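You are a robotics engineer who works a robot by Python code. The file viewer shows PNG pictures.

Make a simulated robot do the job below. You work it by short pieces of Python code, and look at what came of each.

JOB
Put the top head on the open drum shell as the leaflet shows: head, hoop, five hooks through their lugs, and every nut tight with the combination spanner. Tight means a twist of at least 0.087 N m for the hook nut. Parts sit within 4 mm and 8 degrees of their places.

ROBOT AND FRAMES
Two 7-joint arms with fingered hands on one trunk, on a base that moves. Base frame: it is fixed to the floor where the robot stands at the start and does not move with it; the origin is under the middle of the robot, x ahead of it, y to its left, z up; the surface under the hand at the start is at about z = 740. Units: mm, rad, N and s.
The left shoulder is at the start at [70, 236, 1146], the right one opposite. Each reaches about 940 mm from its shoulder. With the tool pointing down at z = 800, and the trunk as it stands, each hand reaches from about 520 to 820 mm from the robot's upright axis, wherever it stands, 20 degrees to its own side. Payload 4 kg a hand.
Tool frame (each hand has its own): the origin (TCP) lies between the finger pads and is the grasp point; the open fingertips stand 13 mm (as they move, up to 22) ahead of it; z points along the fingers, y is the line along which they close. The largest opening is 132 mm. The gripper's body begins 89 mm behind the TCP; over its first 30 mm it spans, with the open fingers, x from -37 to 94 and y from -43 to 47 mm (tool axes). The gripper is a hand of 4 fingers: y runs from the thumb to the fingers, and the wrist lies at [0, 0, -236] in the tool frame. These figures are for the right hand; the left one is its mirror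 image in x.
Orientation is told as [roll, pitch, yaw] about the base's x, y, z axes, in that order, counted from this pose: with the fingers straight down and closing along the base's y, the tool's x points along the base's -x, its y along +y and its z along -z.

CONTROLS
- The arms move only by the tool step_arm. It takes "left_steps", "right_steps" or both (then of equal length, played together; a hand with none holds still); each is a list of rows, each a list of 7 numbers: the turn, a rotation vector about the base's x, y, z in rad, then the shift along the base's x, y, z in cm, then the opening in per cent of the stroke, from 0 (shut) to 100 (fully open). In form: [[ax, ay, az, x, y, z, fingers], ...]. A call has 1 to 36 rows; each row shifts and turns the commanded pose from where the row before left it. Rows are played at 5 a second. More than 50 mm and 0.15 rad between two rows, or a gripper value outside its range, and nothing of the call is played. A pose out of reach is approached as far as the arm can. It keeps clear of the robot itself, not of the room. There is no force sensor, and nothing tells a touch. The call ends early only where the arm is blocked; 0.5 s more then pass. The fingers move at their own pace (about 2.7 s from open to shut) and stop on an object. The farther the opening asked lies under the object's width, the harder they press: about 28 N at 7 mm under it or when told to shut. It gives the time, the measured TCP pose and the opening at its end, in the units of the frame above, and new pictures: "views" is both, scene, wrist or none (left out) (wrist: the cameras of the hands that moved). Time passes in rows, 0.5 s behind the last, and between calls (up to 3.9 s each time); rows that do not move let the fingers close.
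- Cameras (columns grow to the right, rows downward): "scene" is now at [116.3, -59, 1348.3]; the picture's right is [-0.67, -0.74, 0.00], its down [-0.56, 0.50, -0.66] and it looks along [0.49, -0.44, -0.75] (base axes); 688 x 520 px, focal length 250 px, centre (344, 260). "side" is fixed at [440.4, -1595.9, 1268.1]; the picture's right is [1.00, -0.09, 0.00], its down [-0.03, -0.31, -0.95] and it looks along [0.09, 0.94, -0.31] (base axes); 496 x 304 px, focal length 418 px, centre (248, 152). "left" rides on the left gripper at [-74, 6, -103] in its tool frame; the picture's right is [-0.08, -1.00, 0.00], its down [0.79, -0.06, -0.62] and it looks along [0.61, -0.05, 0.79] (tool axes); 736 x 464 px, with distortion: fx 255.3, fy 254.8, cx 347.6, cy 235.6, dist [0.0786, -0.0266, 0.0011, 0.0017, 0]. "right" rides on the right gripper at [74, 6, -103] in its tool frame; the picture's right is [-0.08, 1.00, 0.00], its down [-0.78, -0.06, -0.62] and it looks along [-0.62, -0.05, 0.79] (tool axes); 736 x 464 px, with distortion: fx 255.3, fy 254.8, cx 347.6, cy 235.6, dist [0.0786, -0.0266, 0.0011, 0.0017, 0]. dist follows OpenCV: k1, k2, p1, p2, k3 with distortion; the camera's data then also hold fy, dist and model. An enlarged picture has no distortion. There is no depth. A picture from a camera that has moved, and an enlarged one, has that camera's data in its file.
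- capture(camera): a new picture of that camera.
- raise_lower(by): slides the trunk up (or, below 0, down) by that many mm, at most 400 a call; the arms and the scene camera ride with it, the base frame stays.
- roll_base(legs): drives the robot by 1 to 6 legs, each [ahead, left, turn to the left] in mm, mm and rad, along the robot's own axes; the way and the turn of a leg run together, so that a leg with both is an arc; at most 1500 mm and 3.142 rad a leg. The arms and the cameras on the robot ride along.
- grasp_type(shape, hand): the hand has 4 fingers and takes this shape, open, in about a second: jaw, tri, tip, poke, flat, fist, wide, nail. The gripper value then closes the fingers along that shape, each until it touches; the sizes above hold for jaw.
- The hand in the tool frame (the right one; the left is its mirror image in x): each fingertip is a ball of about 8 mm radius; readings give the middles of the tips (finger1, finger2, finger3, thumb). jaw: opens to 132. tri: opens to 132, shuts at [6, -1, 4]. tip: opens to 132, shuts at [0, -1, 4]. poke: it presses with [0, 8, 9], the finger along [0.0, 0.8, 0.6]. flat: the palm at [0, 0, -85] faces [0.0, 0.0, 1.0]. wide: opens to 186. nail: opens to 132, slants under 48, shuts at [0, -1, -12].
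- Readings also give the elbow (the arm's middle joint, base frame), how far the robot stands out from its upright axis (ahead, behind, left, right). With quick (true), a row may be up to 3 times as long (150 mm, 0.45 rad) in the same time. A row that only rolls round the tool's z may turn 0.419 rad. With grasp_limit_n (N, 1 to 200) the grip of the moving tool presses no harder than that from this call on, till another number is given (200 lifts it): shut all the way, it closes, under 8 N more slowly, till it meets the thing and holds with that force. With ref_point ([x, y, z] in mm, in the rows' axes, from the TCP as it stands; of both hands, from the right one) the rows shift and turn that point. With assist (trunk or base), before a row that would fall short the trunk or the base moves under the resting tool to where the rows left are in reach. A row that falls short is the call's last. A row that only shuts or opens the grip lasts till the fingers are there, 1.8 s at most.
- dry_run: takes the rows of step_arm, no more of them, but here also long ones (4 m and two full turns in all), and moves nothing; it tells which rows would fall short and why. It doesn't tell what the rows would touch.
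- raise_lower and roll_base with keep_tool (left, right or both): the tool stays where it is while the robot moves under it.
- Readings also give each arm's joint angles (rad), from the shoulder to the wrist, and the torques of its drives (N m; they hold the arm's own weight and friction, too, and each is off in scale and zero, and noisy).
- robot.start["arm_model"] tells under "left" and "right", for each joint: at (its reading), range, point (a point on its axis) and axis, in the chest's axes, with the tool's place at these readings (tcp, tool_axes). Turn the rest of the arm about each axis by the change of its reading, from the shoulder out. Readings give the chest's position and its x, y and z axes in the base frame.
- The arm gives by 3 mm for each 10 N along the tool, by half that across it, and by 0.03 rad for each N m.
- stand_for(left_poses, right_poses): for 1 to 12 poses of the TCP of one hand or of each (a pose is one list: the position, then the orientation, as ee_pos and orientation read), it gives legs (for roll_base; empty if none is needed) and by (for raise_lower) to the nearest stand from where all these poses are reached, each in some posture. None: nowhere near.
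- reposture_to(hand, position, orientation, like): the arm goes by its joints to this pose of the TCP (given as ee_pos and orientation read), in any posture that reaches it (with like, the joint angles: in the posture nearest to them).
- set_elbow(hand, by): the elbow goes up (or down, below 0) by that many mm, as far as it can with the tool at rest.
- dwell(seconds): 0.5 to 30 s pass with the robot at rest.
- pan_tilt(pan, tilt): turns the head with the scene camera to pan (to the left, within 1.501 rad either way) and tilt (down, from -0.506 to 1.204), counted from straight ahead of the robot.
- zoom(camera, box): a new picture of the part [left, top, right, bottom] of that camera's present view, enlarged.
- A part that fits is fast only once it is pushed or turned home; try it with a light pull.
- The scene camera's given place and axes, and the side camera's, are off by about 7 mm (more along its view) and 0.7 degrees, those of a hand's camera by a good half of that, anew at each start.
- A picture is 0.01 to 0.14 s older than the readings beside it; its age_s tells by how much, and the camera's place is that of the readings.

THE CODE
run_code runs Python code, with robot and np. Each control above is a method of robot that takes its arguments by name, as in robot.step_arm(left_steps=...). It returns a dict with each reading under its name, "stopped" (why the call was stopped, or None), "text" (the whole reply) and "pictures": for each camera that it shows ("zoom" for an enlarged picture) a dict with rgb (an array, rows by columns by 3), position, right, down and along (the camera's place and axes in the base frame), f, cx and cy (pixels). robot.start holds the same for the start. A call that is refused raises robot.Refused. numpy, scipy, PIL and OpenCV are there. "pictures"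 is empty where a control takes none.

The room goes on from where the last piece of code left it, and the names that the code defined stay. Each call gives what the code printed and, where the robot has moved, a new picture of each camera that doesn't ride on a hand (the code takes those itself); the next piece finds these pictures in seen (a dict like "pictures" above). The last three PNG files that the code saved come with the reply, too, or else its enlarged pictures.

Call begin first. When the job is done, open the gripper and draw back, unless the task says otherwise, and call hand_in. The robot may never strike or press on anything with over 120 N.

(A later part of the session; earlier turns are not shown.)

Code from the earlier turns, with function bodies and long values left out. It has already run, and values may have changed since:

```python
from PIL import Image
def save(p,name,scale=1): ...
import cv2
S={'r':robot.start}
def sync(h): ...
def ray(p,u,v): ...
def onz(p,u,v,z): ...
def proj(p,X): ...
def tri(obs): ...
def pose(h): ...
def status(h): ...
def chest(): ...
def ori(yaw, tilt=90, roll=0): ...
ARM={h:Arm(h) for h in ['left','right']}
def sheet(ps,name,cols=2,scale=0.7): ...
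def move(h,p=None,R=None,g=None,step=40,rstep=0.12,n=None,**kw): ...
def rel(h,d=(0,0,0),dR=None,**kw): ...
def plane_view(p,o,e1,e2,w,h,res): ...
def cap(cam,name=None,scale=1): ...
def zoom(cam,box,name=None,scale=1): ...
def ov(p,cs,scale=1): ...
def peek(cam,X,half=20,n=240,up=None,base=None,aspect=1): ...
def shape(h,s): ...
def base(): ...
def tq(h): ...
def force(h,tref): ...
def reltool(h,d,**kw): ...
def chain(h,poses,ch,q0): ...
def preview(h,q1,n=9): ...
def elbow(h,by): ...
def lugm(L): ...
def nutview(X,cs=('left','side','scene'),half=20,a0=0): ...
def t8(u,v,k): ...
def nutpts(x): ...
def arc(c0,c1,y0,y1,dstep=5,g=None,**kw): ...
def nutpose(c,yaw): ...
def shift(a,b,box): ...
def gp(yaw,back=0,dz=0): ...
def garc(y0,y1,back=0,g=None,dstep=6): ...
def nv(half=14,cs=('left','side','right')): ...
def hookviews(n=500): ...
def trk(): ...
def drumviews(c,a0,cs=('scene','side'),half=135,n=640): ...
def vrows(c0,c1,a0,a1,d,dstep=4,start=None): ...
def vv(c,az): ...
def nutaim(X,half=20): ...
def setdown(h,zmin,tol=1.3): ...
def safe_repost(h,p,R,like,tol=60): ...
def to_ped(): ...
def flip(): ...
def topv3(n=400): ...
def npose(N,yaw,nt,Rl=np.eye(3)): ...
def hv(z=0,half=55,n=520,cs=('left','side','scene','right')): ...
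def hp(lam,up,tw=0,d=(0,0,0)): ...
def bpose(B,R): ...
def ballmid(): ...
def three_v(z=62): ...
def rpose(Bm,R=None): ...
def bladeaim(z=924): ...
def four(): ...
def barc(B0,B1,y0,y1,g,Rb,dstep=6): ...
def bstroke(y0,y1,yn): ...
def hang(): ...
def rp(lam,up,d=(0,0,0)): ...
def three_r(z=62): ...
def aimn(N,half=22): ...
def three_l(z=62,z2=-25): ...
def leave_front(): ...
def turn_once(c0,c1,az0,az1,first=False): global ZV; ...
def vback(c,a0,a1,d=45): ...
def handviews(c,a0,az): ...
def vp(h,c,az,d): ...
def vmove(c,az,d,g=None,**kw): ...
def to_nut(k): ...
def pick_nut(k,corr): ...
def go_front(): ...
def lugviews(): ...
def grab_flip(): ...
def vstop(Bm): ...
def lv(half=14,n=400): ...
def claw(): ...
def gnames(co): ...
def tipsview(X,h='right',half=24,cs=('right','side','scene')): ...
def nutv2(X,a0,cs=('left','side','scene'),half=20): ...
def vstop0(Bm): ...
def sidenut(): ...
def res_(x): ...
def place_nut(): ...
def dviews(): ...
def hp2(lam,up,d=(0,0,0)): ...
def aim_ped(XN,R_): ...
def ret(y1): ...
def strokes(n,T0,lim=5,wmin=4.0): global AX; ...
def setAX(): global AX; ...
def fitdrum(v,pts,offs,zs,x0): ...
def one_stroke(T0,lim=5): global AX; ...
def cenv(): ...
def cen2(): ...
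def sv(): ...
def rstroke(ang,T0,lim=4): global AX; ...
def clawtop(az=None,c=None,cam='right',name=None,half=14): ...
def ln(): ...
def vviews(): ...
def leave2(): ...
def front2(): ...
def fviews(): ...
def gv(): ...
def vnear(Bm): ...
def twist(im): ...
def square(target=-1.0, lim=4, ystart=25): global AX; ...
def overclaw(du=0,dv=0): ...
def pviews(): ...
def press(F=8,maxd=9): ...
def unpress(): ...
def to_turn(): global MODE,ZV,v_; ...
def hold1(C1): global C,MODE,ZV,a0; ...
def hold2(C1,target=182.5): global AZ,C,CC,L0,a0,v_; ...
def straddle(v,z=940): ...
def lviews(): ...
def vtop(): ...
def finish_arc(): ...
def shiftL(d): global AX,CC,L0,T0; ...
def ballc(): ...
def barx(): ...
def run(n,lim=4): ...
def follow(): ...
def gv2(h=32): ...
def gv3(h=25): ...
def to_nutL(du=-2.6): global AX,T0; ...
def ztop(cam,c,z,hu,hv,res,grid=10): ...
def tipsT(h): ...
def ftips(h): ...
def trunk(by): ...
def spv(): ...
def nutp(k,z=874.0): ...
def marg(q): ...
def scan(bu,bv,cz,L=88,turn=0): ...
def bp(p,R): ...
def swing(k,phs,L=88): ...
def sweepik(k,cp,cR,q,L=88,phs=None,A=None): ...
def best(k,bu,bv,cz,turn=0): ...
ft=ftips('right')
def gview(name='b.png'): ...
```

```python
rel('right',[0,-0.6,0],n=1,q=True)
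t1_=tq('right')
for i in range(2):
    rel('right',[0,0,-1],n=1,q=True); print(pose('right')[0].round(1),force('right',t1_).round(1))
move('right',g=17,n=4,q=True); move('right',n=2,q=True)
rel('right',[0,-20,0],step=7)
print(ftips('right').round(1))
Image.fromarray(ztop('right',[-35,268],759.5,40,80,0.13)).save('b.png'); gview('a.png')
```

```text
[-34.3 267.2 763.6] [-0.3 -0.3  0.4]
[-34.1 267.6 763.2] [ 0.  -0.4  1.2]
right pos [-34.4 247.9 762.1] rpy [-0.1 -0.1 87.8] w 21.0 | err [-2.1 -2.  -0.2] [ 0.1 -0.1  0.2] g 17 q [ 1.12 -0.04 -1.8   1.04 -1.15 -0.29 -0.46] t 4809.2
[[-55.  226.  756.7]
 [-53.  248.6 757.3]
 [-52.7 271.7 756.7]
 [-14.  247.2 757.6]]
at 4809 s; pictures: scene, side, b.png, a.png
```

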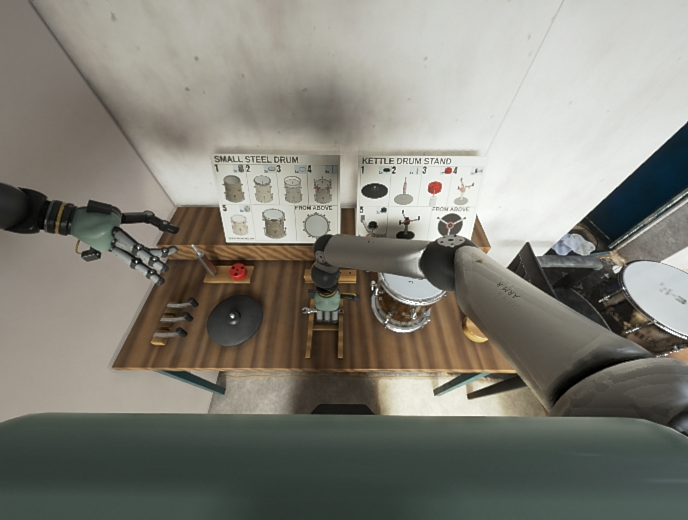

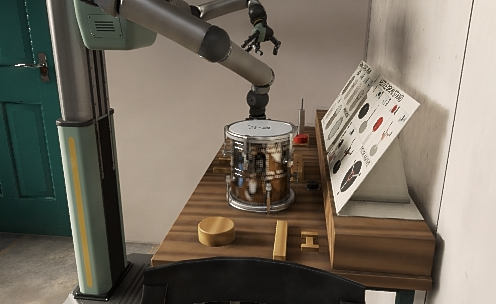

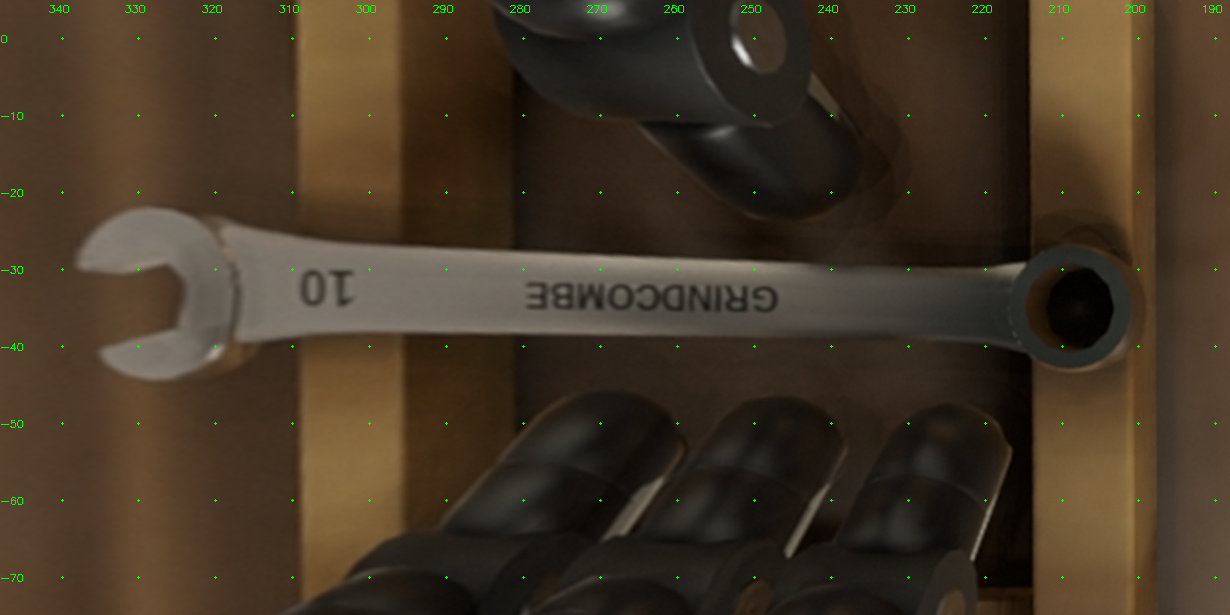

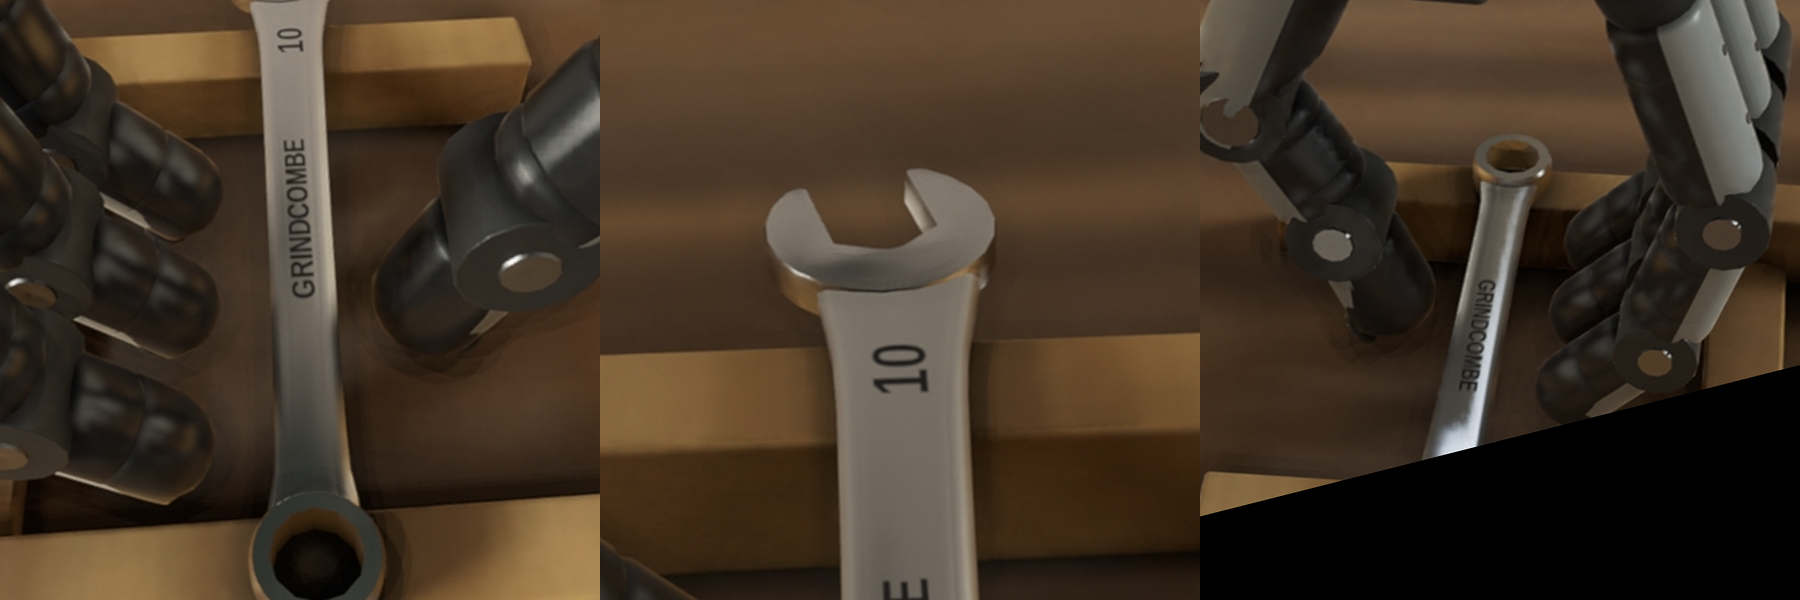

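```python
move('right',g=0,n=8,q=True,grasp_limit_n=8); move('right',n=3,q=True); move('right',n=3,q=True,grasp_limit_n=12)
rel('right',[0,2,10],step=4,q=True); rel('right',[0,10,50],step=15)
print(S['r']['right_fingertips']); gview('a.png')
def tview(c,z,hx,hy,res,grid=5,cam='right'):
    # view of the tool-frame plane z; -x up, +y left
    p_,R_=pose('right'); b=cap(cam); H,W=b['rgb'].shape[:2]
    uv=proj(b,np.array([p_+R_@[c[0]+i*hx,c[1]+j*hy,z] for i in(-1,1) for j in(-1,1)])); lo=uv.min(0)-2;hi=uv.max(0)+2; cc=(lo+hi)/2; hw=np.maximum((hi-lo)/2,[W/12,H/12])
    zz=zoom(cam,[*np.maximum(cc-hw,0),*np.minimum(cc+hw,[W,H])]); Wn=int(2*hy/res);Hn=int(2*hx/res)
    im,_=plane_view(zz,p_+R_@[c[0]-hx,c[1]+hy,z],-R_[:,1],R_[:,0],Wn,Hn,res); im=im.copy()
    if grid:
        for k in range(int(np.ceil((c[1]-hy)/grid)),int((c[1]+hy)//grid)+1):
            x_=int(round((c[1]+hy-k*grid)/res)); cv2.putText(im,str(k*grid),(x_-8,12),0,0.35,(0,255,0),1)
            for j in range(int(np.ceil((c[0]-hx)/grid)),int((c[0]+hx)//grid)+1):
                y_=int(round((j*grid-c[0]+hx)/res)); cv2.circle(im,(x_,y_),1,(0,255,0),-1)
                if k==int((c[1]+hy)//grid): cv2.putText(im,str(j*grid),(0,y_+4),0,0.35,(0,255,0),1)
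    return im
sheet([tview([-82,0],3.5,20,20,0.05),tview([25,0],1,25,25,0.0625)],'b.png',2,1)
```

```text
right pos [-32.8 260.  822.1] rpy [-0.1 -0.1 87.8] w 0.1 | err [-0.5 -1.9 -0.2] [ 0.1 -0.1  0.2] g 0 q [ 1.2  -0.02 -1.73  1.17 -1.28 -0.28 -0.35] t 4816.0
[[22.9, 3.8, 3.9], [0.0, 8.8, 5.3], [-23.0, 4.2, 3.7], [0.3, -4.5, 2.0]]
at 4816 s; pictures: scene, side, a.png, b.png
```

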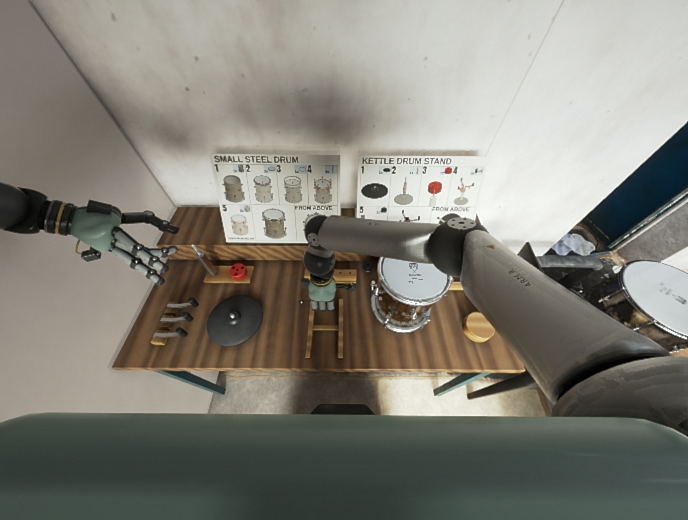

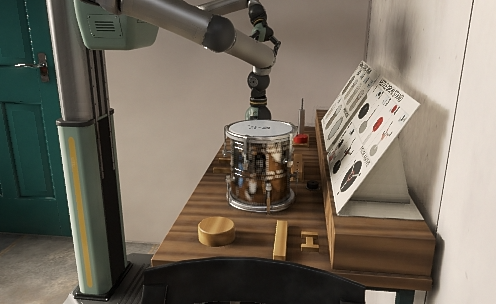

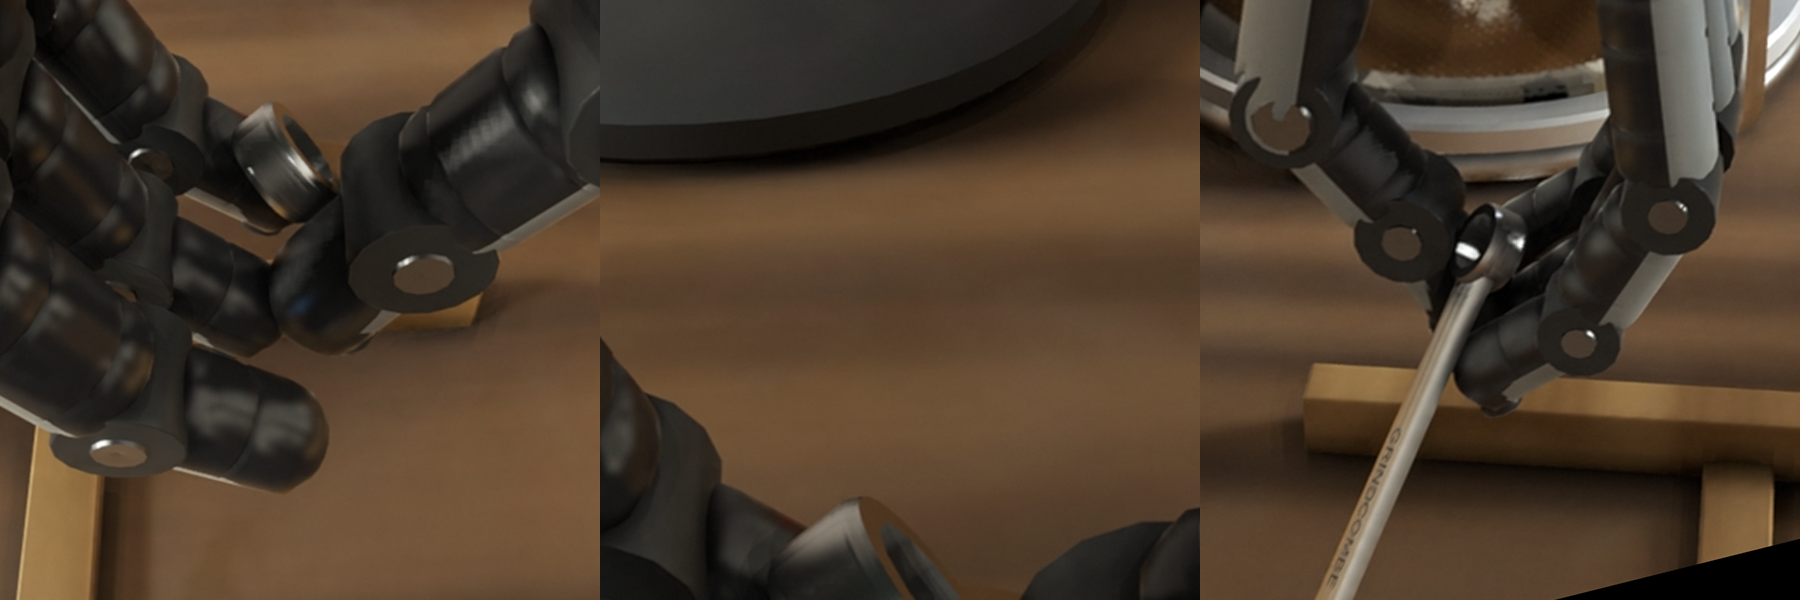

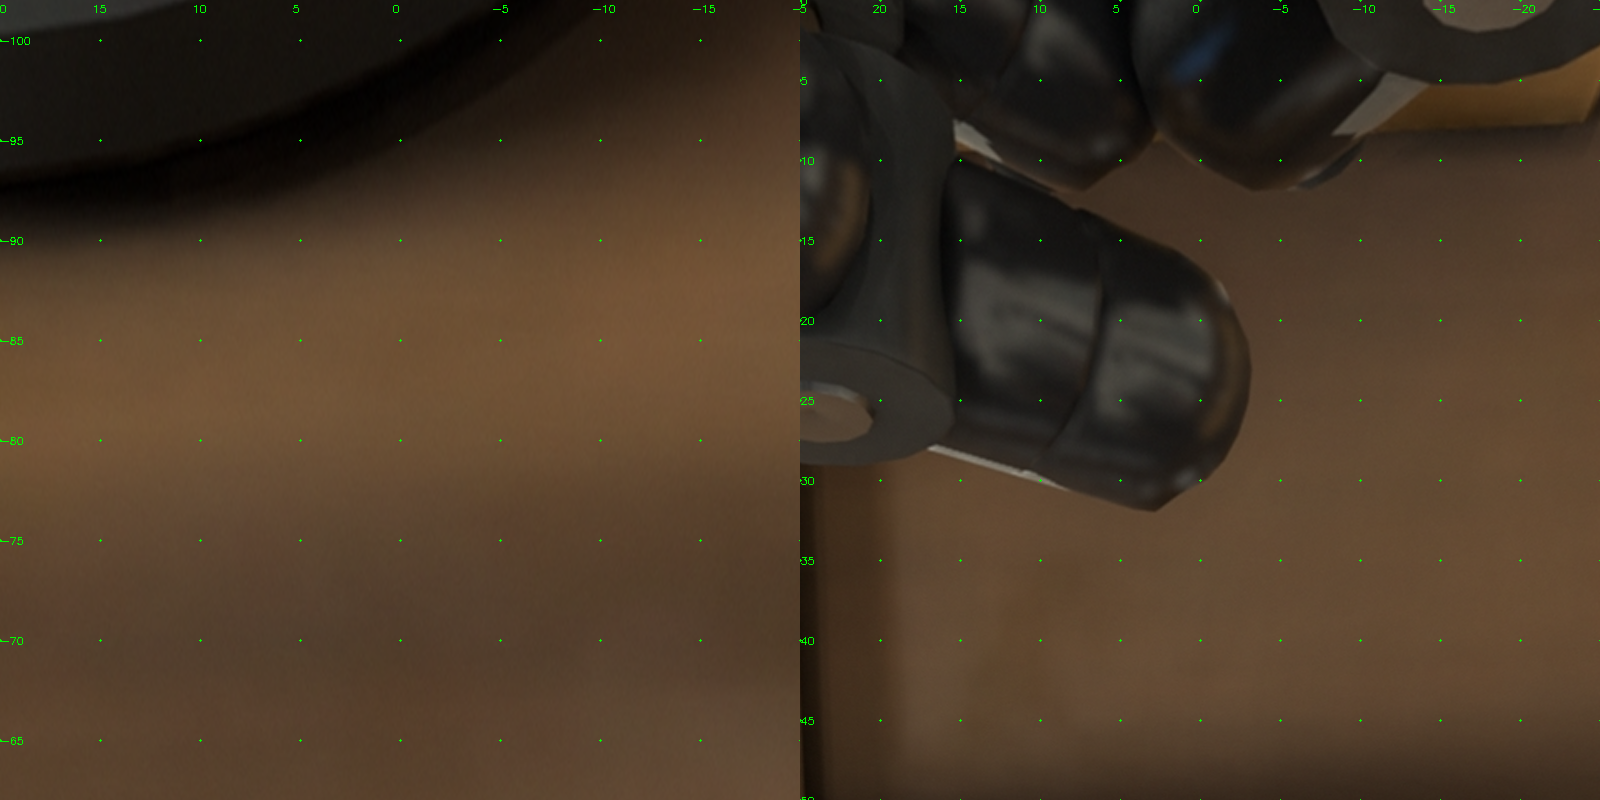

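```python
sheet([peek('scene',[-35,310,780],90,640),peek('left',[-35,310,780],90,640),peek('right',[-35,310,780],70,640)],'a.png',3,1)
save(cap('left'),'b.png',2)
```

```text
at 4816 s; pictures: a.png, b.png
```

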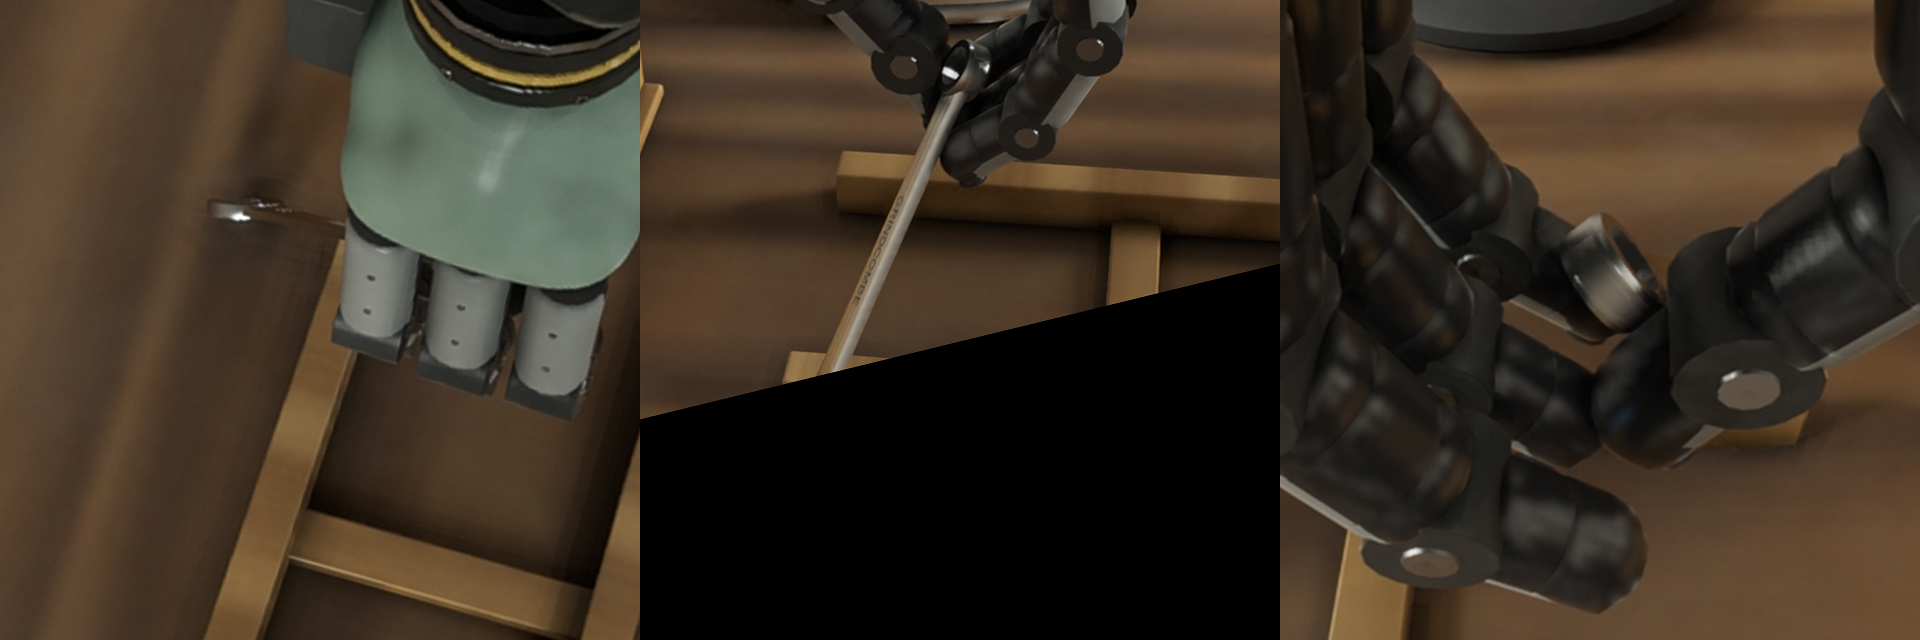

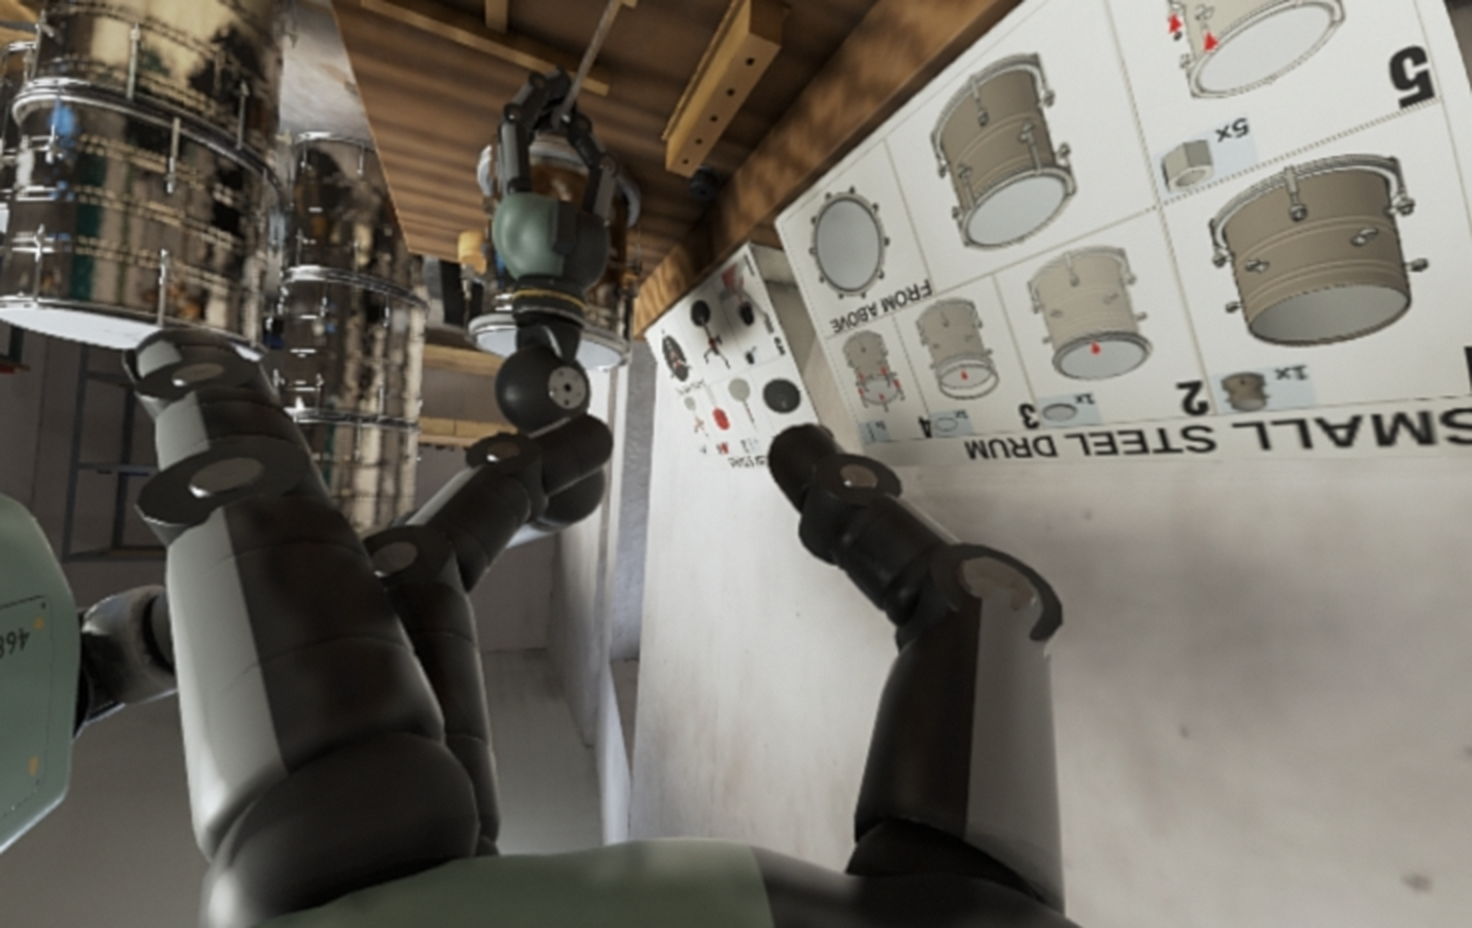

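```python
v1_=peek('scene',[-35,310,780],90,640); v2_=peek('left',[-35,310,780],90,640); v3_=peek('right',[-35,310,780],70,640)
Rg,e_=tri([(v2_,325,68),(v3_,332,272)]); print('ring',Rg.round(1),e_)
# plane of shank from left view, ray to the jaw end in scene view
o1,d1=ray(v2_,325,68); _,d2=ray(v2_,190,372); n_=np.cross(d1,d2)
for px in [(210,208),(235,208),(275,208),(340,217)]:
    o,d=ray(v1_,*px); X_=o+d*((o1-o)@n_)/(d@n_); print(px,X_.round(1),np.linalg.norm(X_-Rg).round(1))
sheet([peek('scene',[15,340,760],35,640),peek('left',[-20,275,830],25,640)],'a.png',2,1)
print(base(),chest()[0]); status('left')
```

```text
ring [-33.  269.7 837.3] [1.149 1.149]
(210, 208) [ 37.1 369.6 683.3] 196.5
(235, 208) [ 23.9 356.  714.9] 160.2
(275, 208) [  4.6 336.1 760.9] 107.9
(340, 217) [-14.8 310.4 805.1] 55.0
(array([-513.155,  197.577]), np.float64(0.08594366926962356)) [-513.931  200.989 1351.4  ]
left pos [ -31.1  583.4 1124.5] rpy [  0.1  50.1 110.3] w 38.7 | err [-0.6  0.7 -0.7] [-0.1 -0.1 -0. ] g 31 q [ 0.22  1.28  0.09  1.69 -1.46  0.5  -0.98] t 4816.0
at 4816 s; pictures: a.png
```

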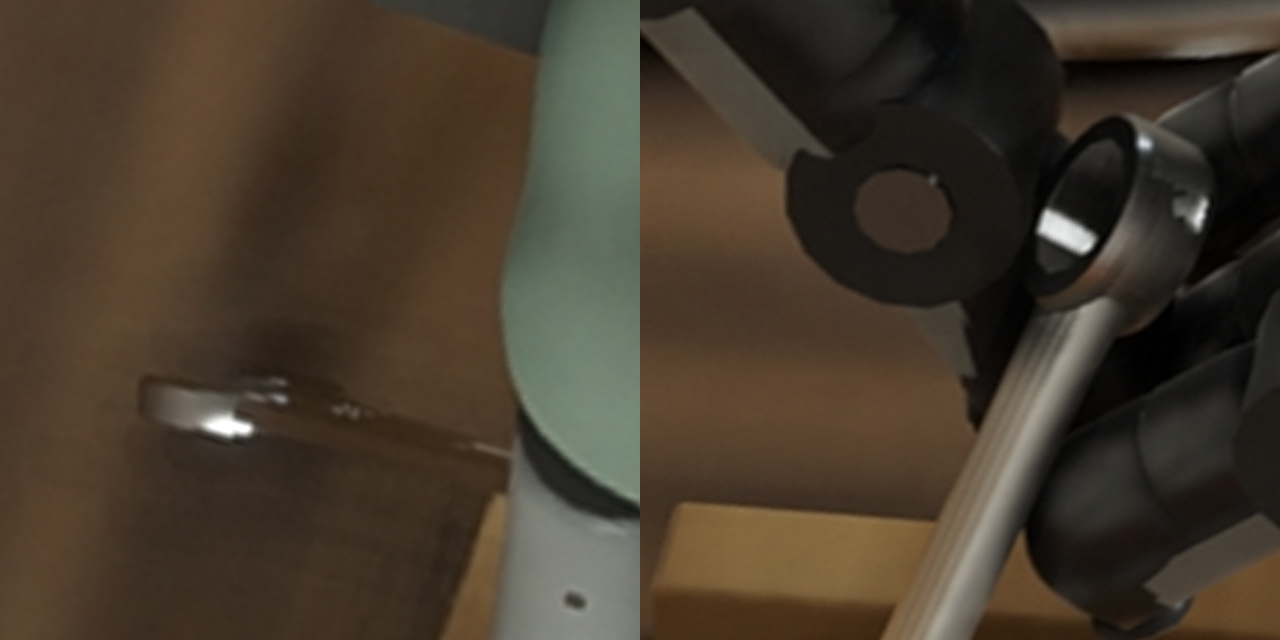

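```python
v4_=peek('scene',[15,340,760],35,640); o,d=ray(v4_,140,398)
for z_ in (742,748,754): X_=onz(v4_,140,398,z_); print(X_.round(1),np.linalg.norm(X_-Rg).round(1))
Jw=onz(v4_,195,405,750); print(Jw.round(1),np.linalg.norm(Jw-Rg))
sd=(Rg-Jw)/np.linalg.norm(Rg-Jw); nn=np.cross(sd,d); nn/=np.linalg.norm(nn); wz=np.cross(nn,sd); wz*=-np.sign(wz[2]); print('shank',sd.round(2),'normal',nn.round(2),'width dir',wz.round(2))
AL=ARM['left']; cp,cR=chest()
for sx in (1,-1):
    xt=sx*sd; R_=np.c_[xt,np.cross(wz,xt),wz]; G_=Jw+sd*55
    print('x',xt.round(2),'y',R_[:,1].round(2),'wrist',(G_-236*wz).round(0),'cam',(G_+R_@[-84,0,-103]).round(0),'conn',(G_+R_@[60,0,-120]).round(0))
    for s in [S['r']['left_joint angles'],[0.8,0.8,-0.8,1.5,-1,0.5,1.5],[0.8,0.8,-0.8,1.5,-1,0.5,-2.5],[0.8,0.8,-0.8,1.5,0,0.5,0]]:
        q,e_,P_=AL.ik(cR.T@(G_-cp),cR.T@R_,np.array(s,float)); print('  ',q.round(2),round(e_,1),'elbow',(cp+cR@P_[3]).round(0))
```

```text
[  8.3 358.8 742. ] 136.8
[  5.3 357.6 748. ] 131.0
[  2.3 356.4 754. ] 125.3
[  5.5 351.2 750. ] 125.47653775604613
shank [-0.31 -0.65  0.7 ] normal [0.89 0.06 0.45] width dir [ 0.34 -0.76 -0.56]
x [-0.31 -0.65  0.7 ] y [-0.89 -0.06 -0.45] wrist [-91. 494. 920.] cam [-20. 448. 787.] conn [-70. 367. 897.]
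   [ 0.27  0.72 -0.79  1.45 -0.62  0.12 -1.75] 0.0 elbow [-353.  650. 1090.]
   [ 0.58  0.85 -1.35  1.48 -0.25  0.22 -1.48] 0.0 elbow [-305.  678. 1141.]
   [ 0.32  0.75 -0.89  1.46 -0.55  0.15 -1.7 ] 0.0 elbow [-344.  658. 1100.]
   [ 0.58  0.85 -1.35  1.48 -0.25  0.22 -1.48] 0.0 elbow [-305.  678. 1141.]
x [ 0.31  0.65 -0.7 ] y [0.89 0.06 0.45] wrist [-91. 494. 920.] cam [-72. 339. 904.] conn [-33. 445. 814.]
   [ 0.15  0.58 -0.48  1.41 -0.84  0.01  1.22] 0.0 elbow [-376.  616. 1059.]
   [ 0.29  0.73 -0.82  1.45 -0.59  0.13  1.41] 0.0 elbow [-350.  653. 1093.]
   [ 1.47  0.5  -2.55  1.45  0.85  0.27 -2.98] 513.4 elbow [-139.  591. 1293.]
   [ 0.29  0.73 -0.82  1.45 -0.59  0.13  1.41] 0.0 elbow [-350.  653. 1093.]
at 4816 s; pictures: 9579_zoom.png
```

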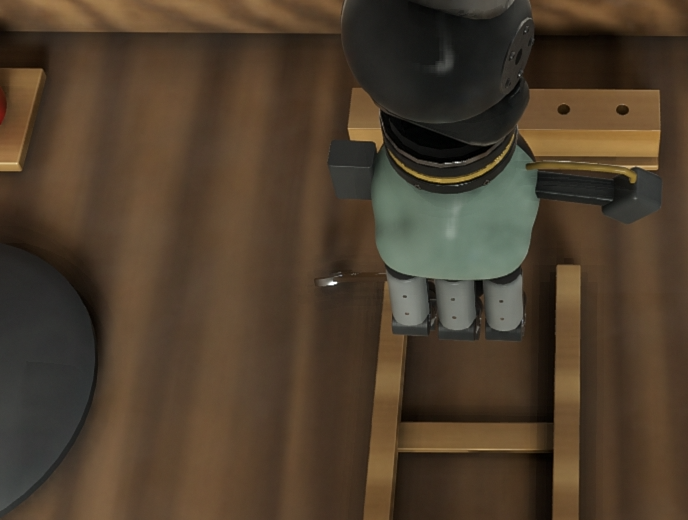

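```python
sync('left'); shape('left','jaw'); move('left',g=25,n=6,q=True)
RG=np.c_[sd,np.cross(wz,sd),wz]; G_=Jw+sd*52
move('left',G_-150*wz+[0,0,90],RG,step=25,rstep=0.1)
move('left',G_-90*wz,step=20)
print(S['r']['stands out'])
a1=peek('left',G_,75,640); a2=peek('scene',G_+[-20,50,20],130,640)
sheet([ov(a1,[[Jw+sd*s for s in range(0,130,10)]]),a2,peek('right',G_,70,640)],'a.png',3,1)
```

```text
left pos [-61.7 431.5 960.2] rpy [-39.1  43.9  64.8] w 32.6 | err [-0.7  0.4  0.1] [ 0.  -0.2  0.2] g 25 q [-0.16  1.05 -0.09  1.96 -0.9   0.19 -1.5 ] t 4823.9
left pos [-41.6 385.2 837.3] rpy [-39.1  44.2  64.7] w 32.6 | err [-0.8 -0.4  0.8] [-0.2 -0.1  0.1] g 25 q [ 0.02  0.82 -0.39  1.63 -0.83  0.12 -1.78] t 4825.8
[565.0, 288.0, 563.0, 292.0]
at 4826 s; pictures: scene, side, a.png
```

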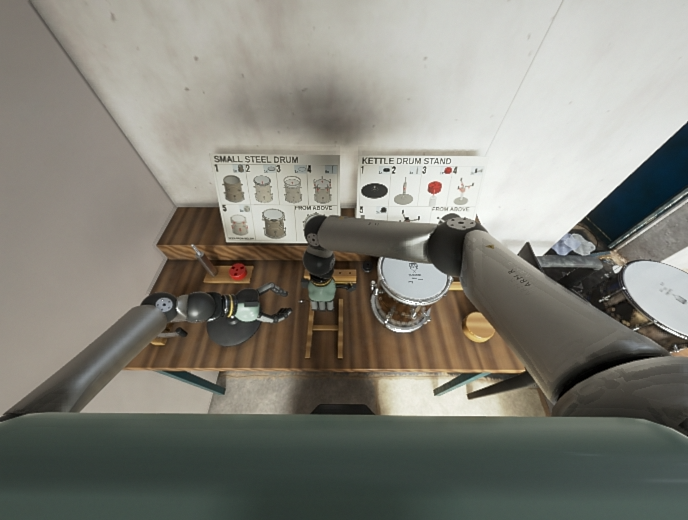

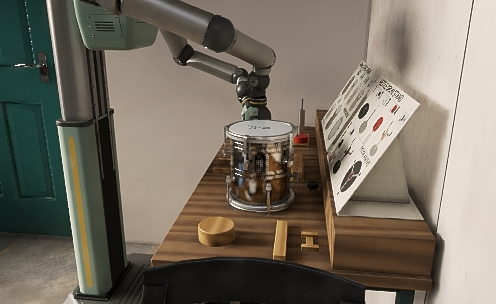

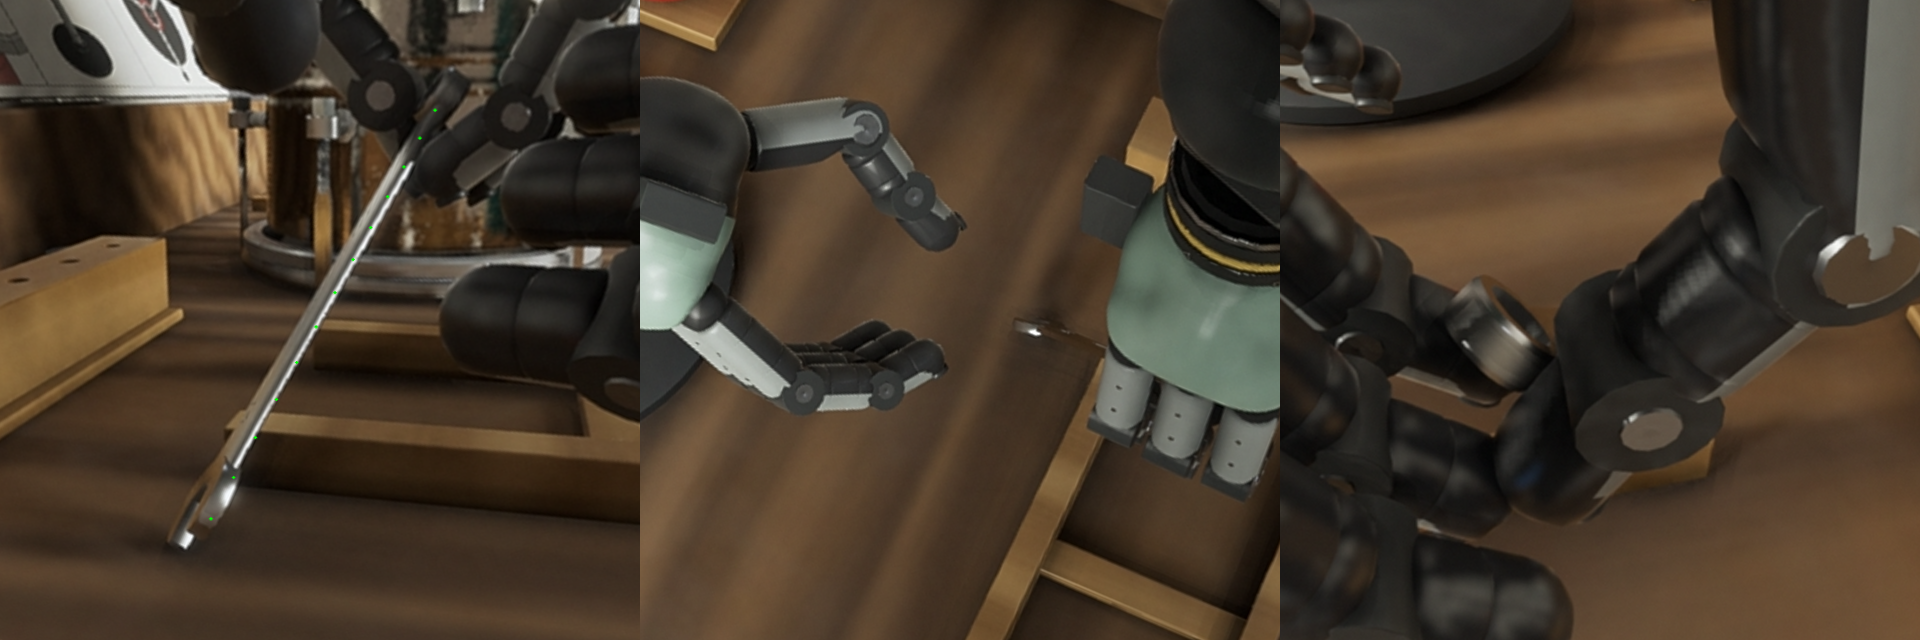

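```python
TG=G_-4.5*wz+1.8*RG[:,1]*0+RG[:,1]*0.0
move('left',TG-25*wz,step=15,q=True); move('left',TG,step=6)
ft=ftips('left'); print(ft.round(1))
ln_=[Jw+sd*s for s in range(0,130,10)]
sheet([ov(peek('left',G_,60,640),[ln_,ft]),ov(peek('scene',G_,60,640),[ln_,ft]),ov(peek('right',G_,60,640),[ln_,ft])],'a.png',3,1)
```

```text
left pos [-12.5 320.1 788.7] rpy [-39.1  44.2  64.7] w 32.6 | err [-0.5 -0.7  0. ] [-0.2 -0.1  0.1] g 25 q [ 0.15  0.62 -0.52  1.43 -0.8   0.05 -1.89] t 4828.6
[[-25.3 330.4 758.1]
 [-31.8 314.2 774.4]
 [-38.7 300.1 791.4]
 [ 11.8 320.4 798.9]]
at 4829 s; pictures: scene, side, a.png
```

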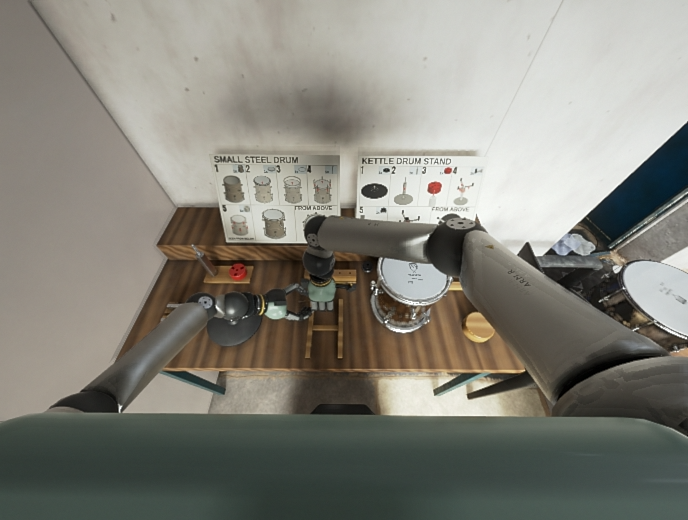

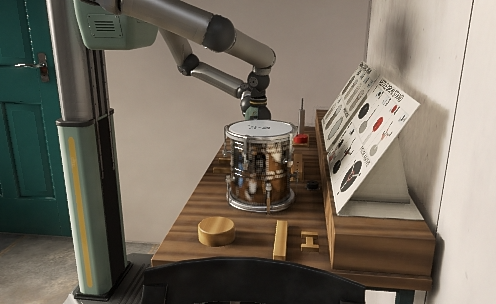

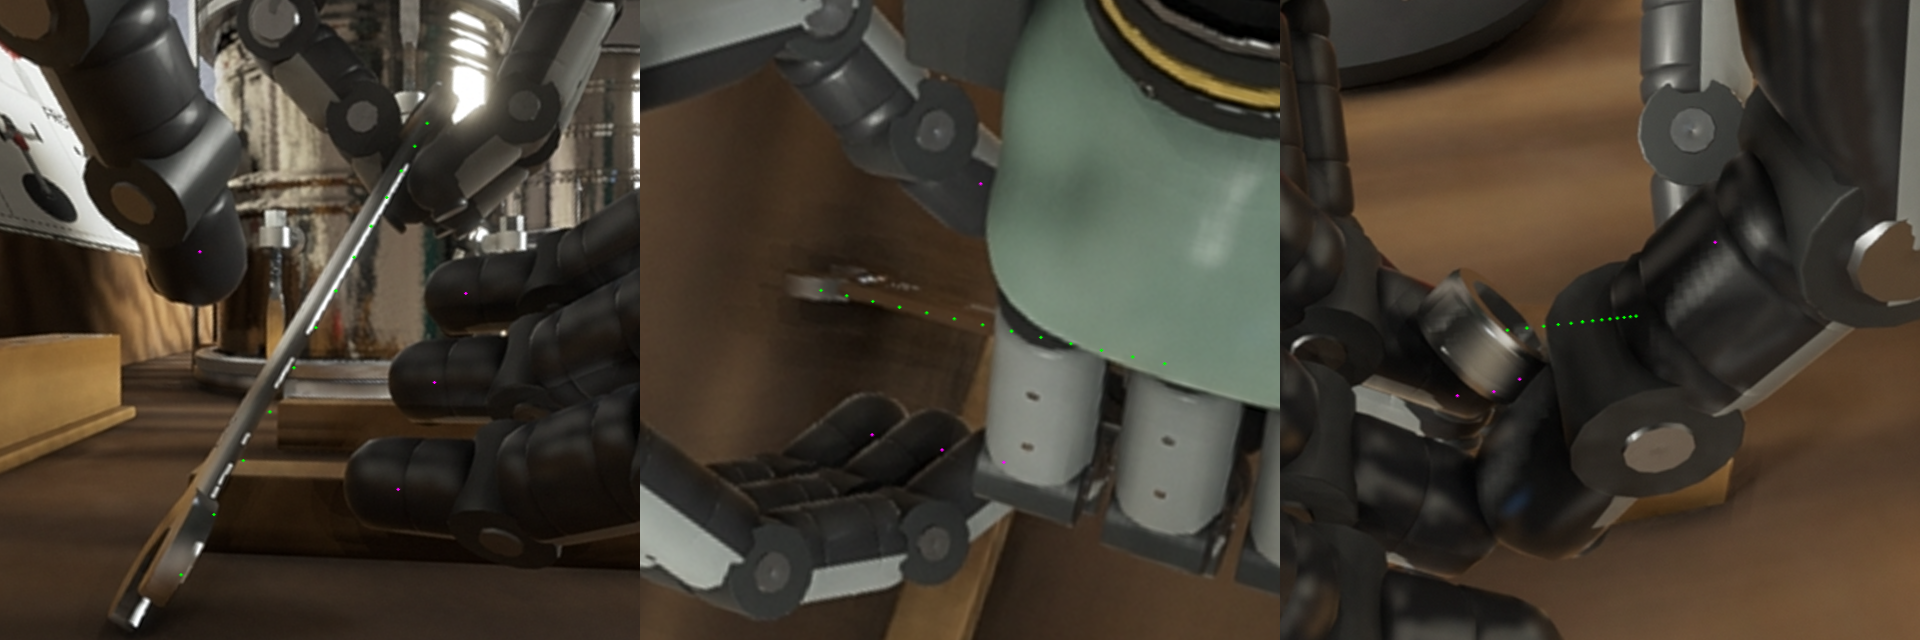

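```python
reltool('left',[0,-2,0.5],n=2,q=True)
move('left',g=0,n=10,q=True,grasp_limit_n=10); move('left',n=4)
print(S['r']['left_fingertips'])
sheet([peek('left',G_,60,640),peek('scene',G_,60,640),peek('right',G_,60,640)],'a.png',3,1)
```

```text
left pos [-10.7 319.5 789.9] rpy [-39.   44.   64.8] w 0.6 | err [-0.6 -1.1  0.6] [ 0.  -0.1  0.1] g 0 q [ 0.16  0.62 -0.52  1.43 -0.8   0.05 -1.89] t 4833.8
[[-23.8, 6.1, 5.3], [0.1, 6.3, 4.5], [22.7, 8.1, 4.0], [-0.6, -9.5, 2.5]]
at 4834 s; pictures: scene, side, a.png
```

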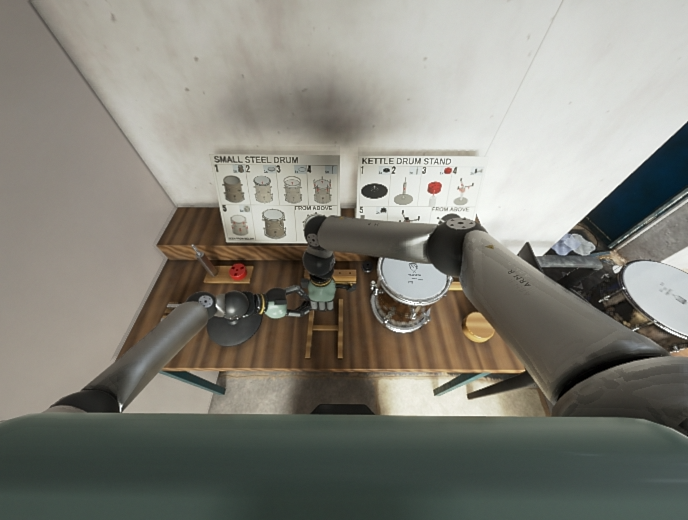

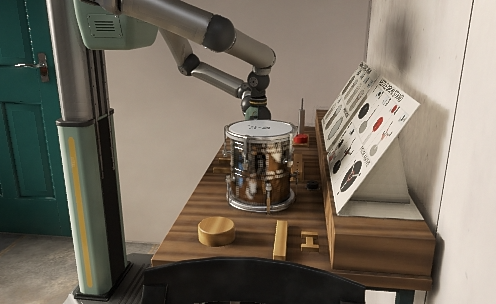

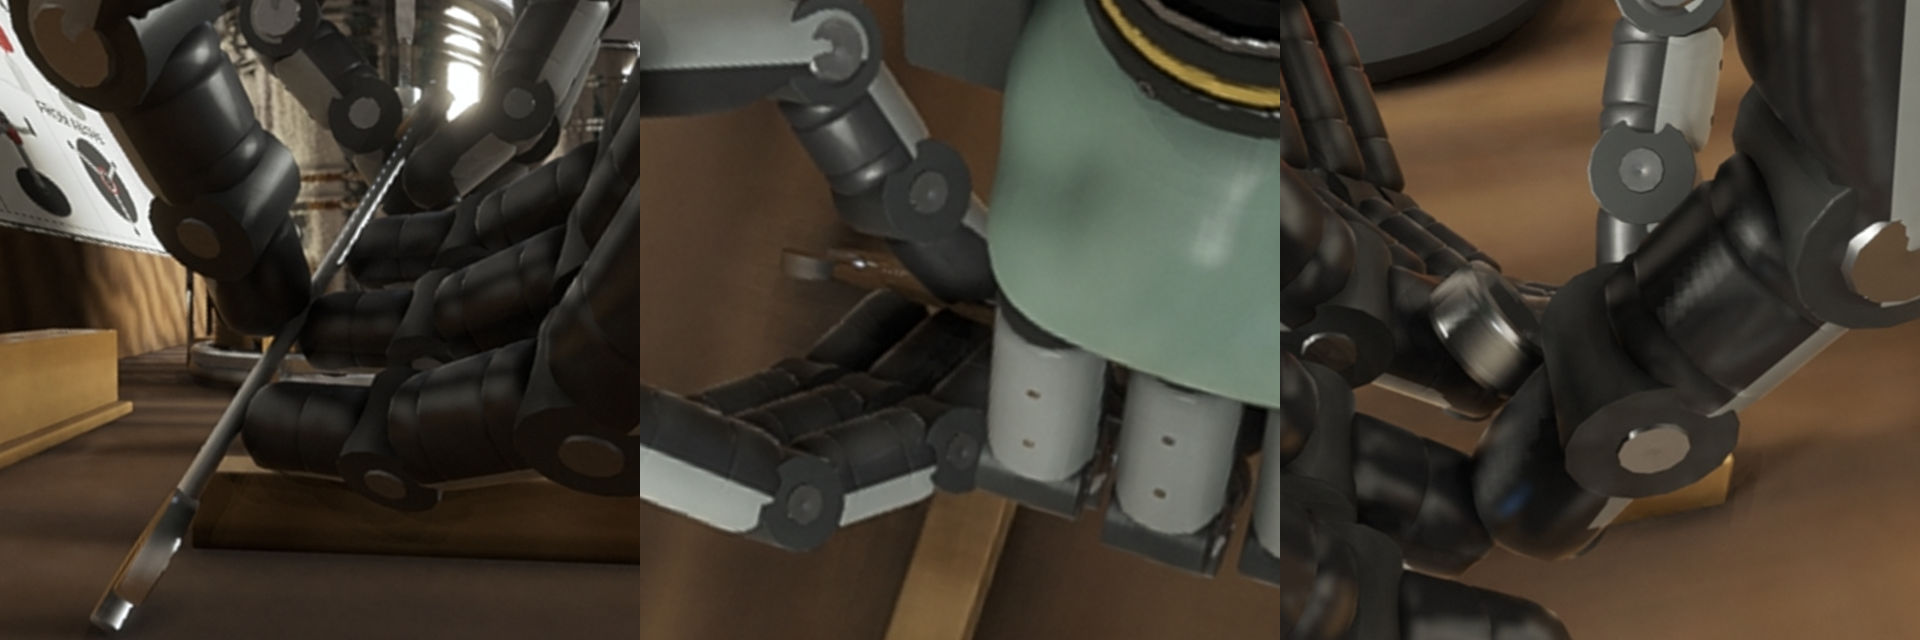

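```python
move('right',g=45,n=8,q=True); move('right',n=2,q=True)
rel('right',[0,-12,25],step=8,q=True); rel('right',[0,-15,100],step=20)
print(S['r']['left_fingertips'])
sheet([peek('left',G_,70,640),peek('scene',G_,70,640),peek('right',G_,70,640)],'a.png',3,1)
```

```text
right pos [-35.6 233.4 948.8] rpy [-0.1 -0.2 87.9] w 59.4 | err [-3.3 -1.5  1.5] [ 0.2 -0.1  0.3] g 45 q [ 1.61  0.07 -1.9   1.56 -1.24  0.04 -0.04] t 4839.8
[[-23.8, 6.1, 5.3], [0.1, 6.3, 4.5], [22.9, 6.6, 5.4], [-0.6, -9.5, 2.5]]
at 4840 s; pictures: scene, side, a.png
```

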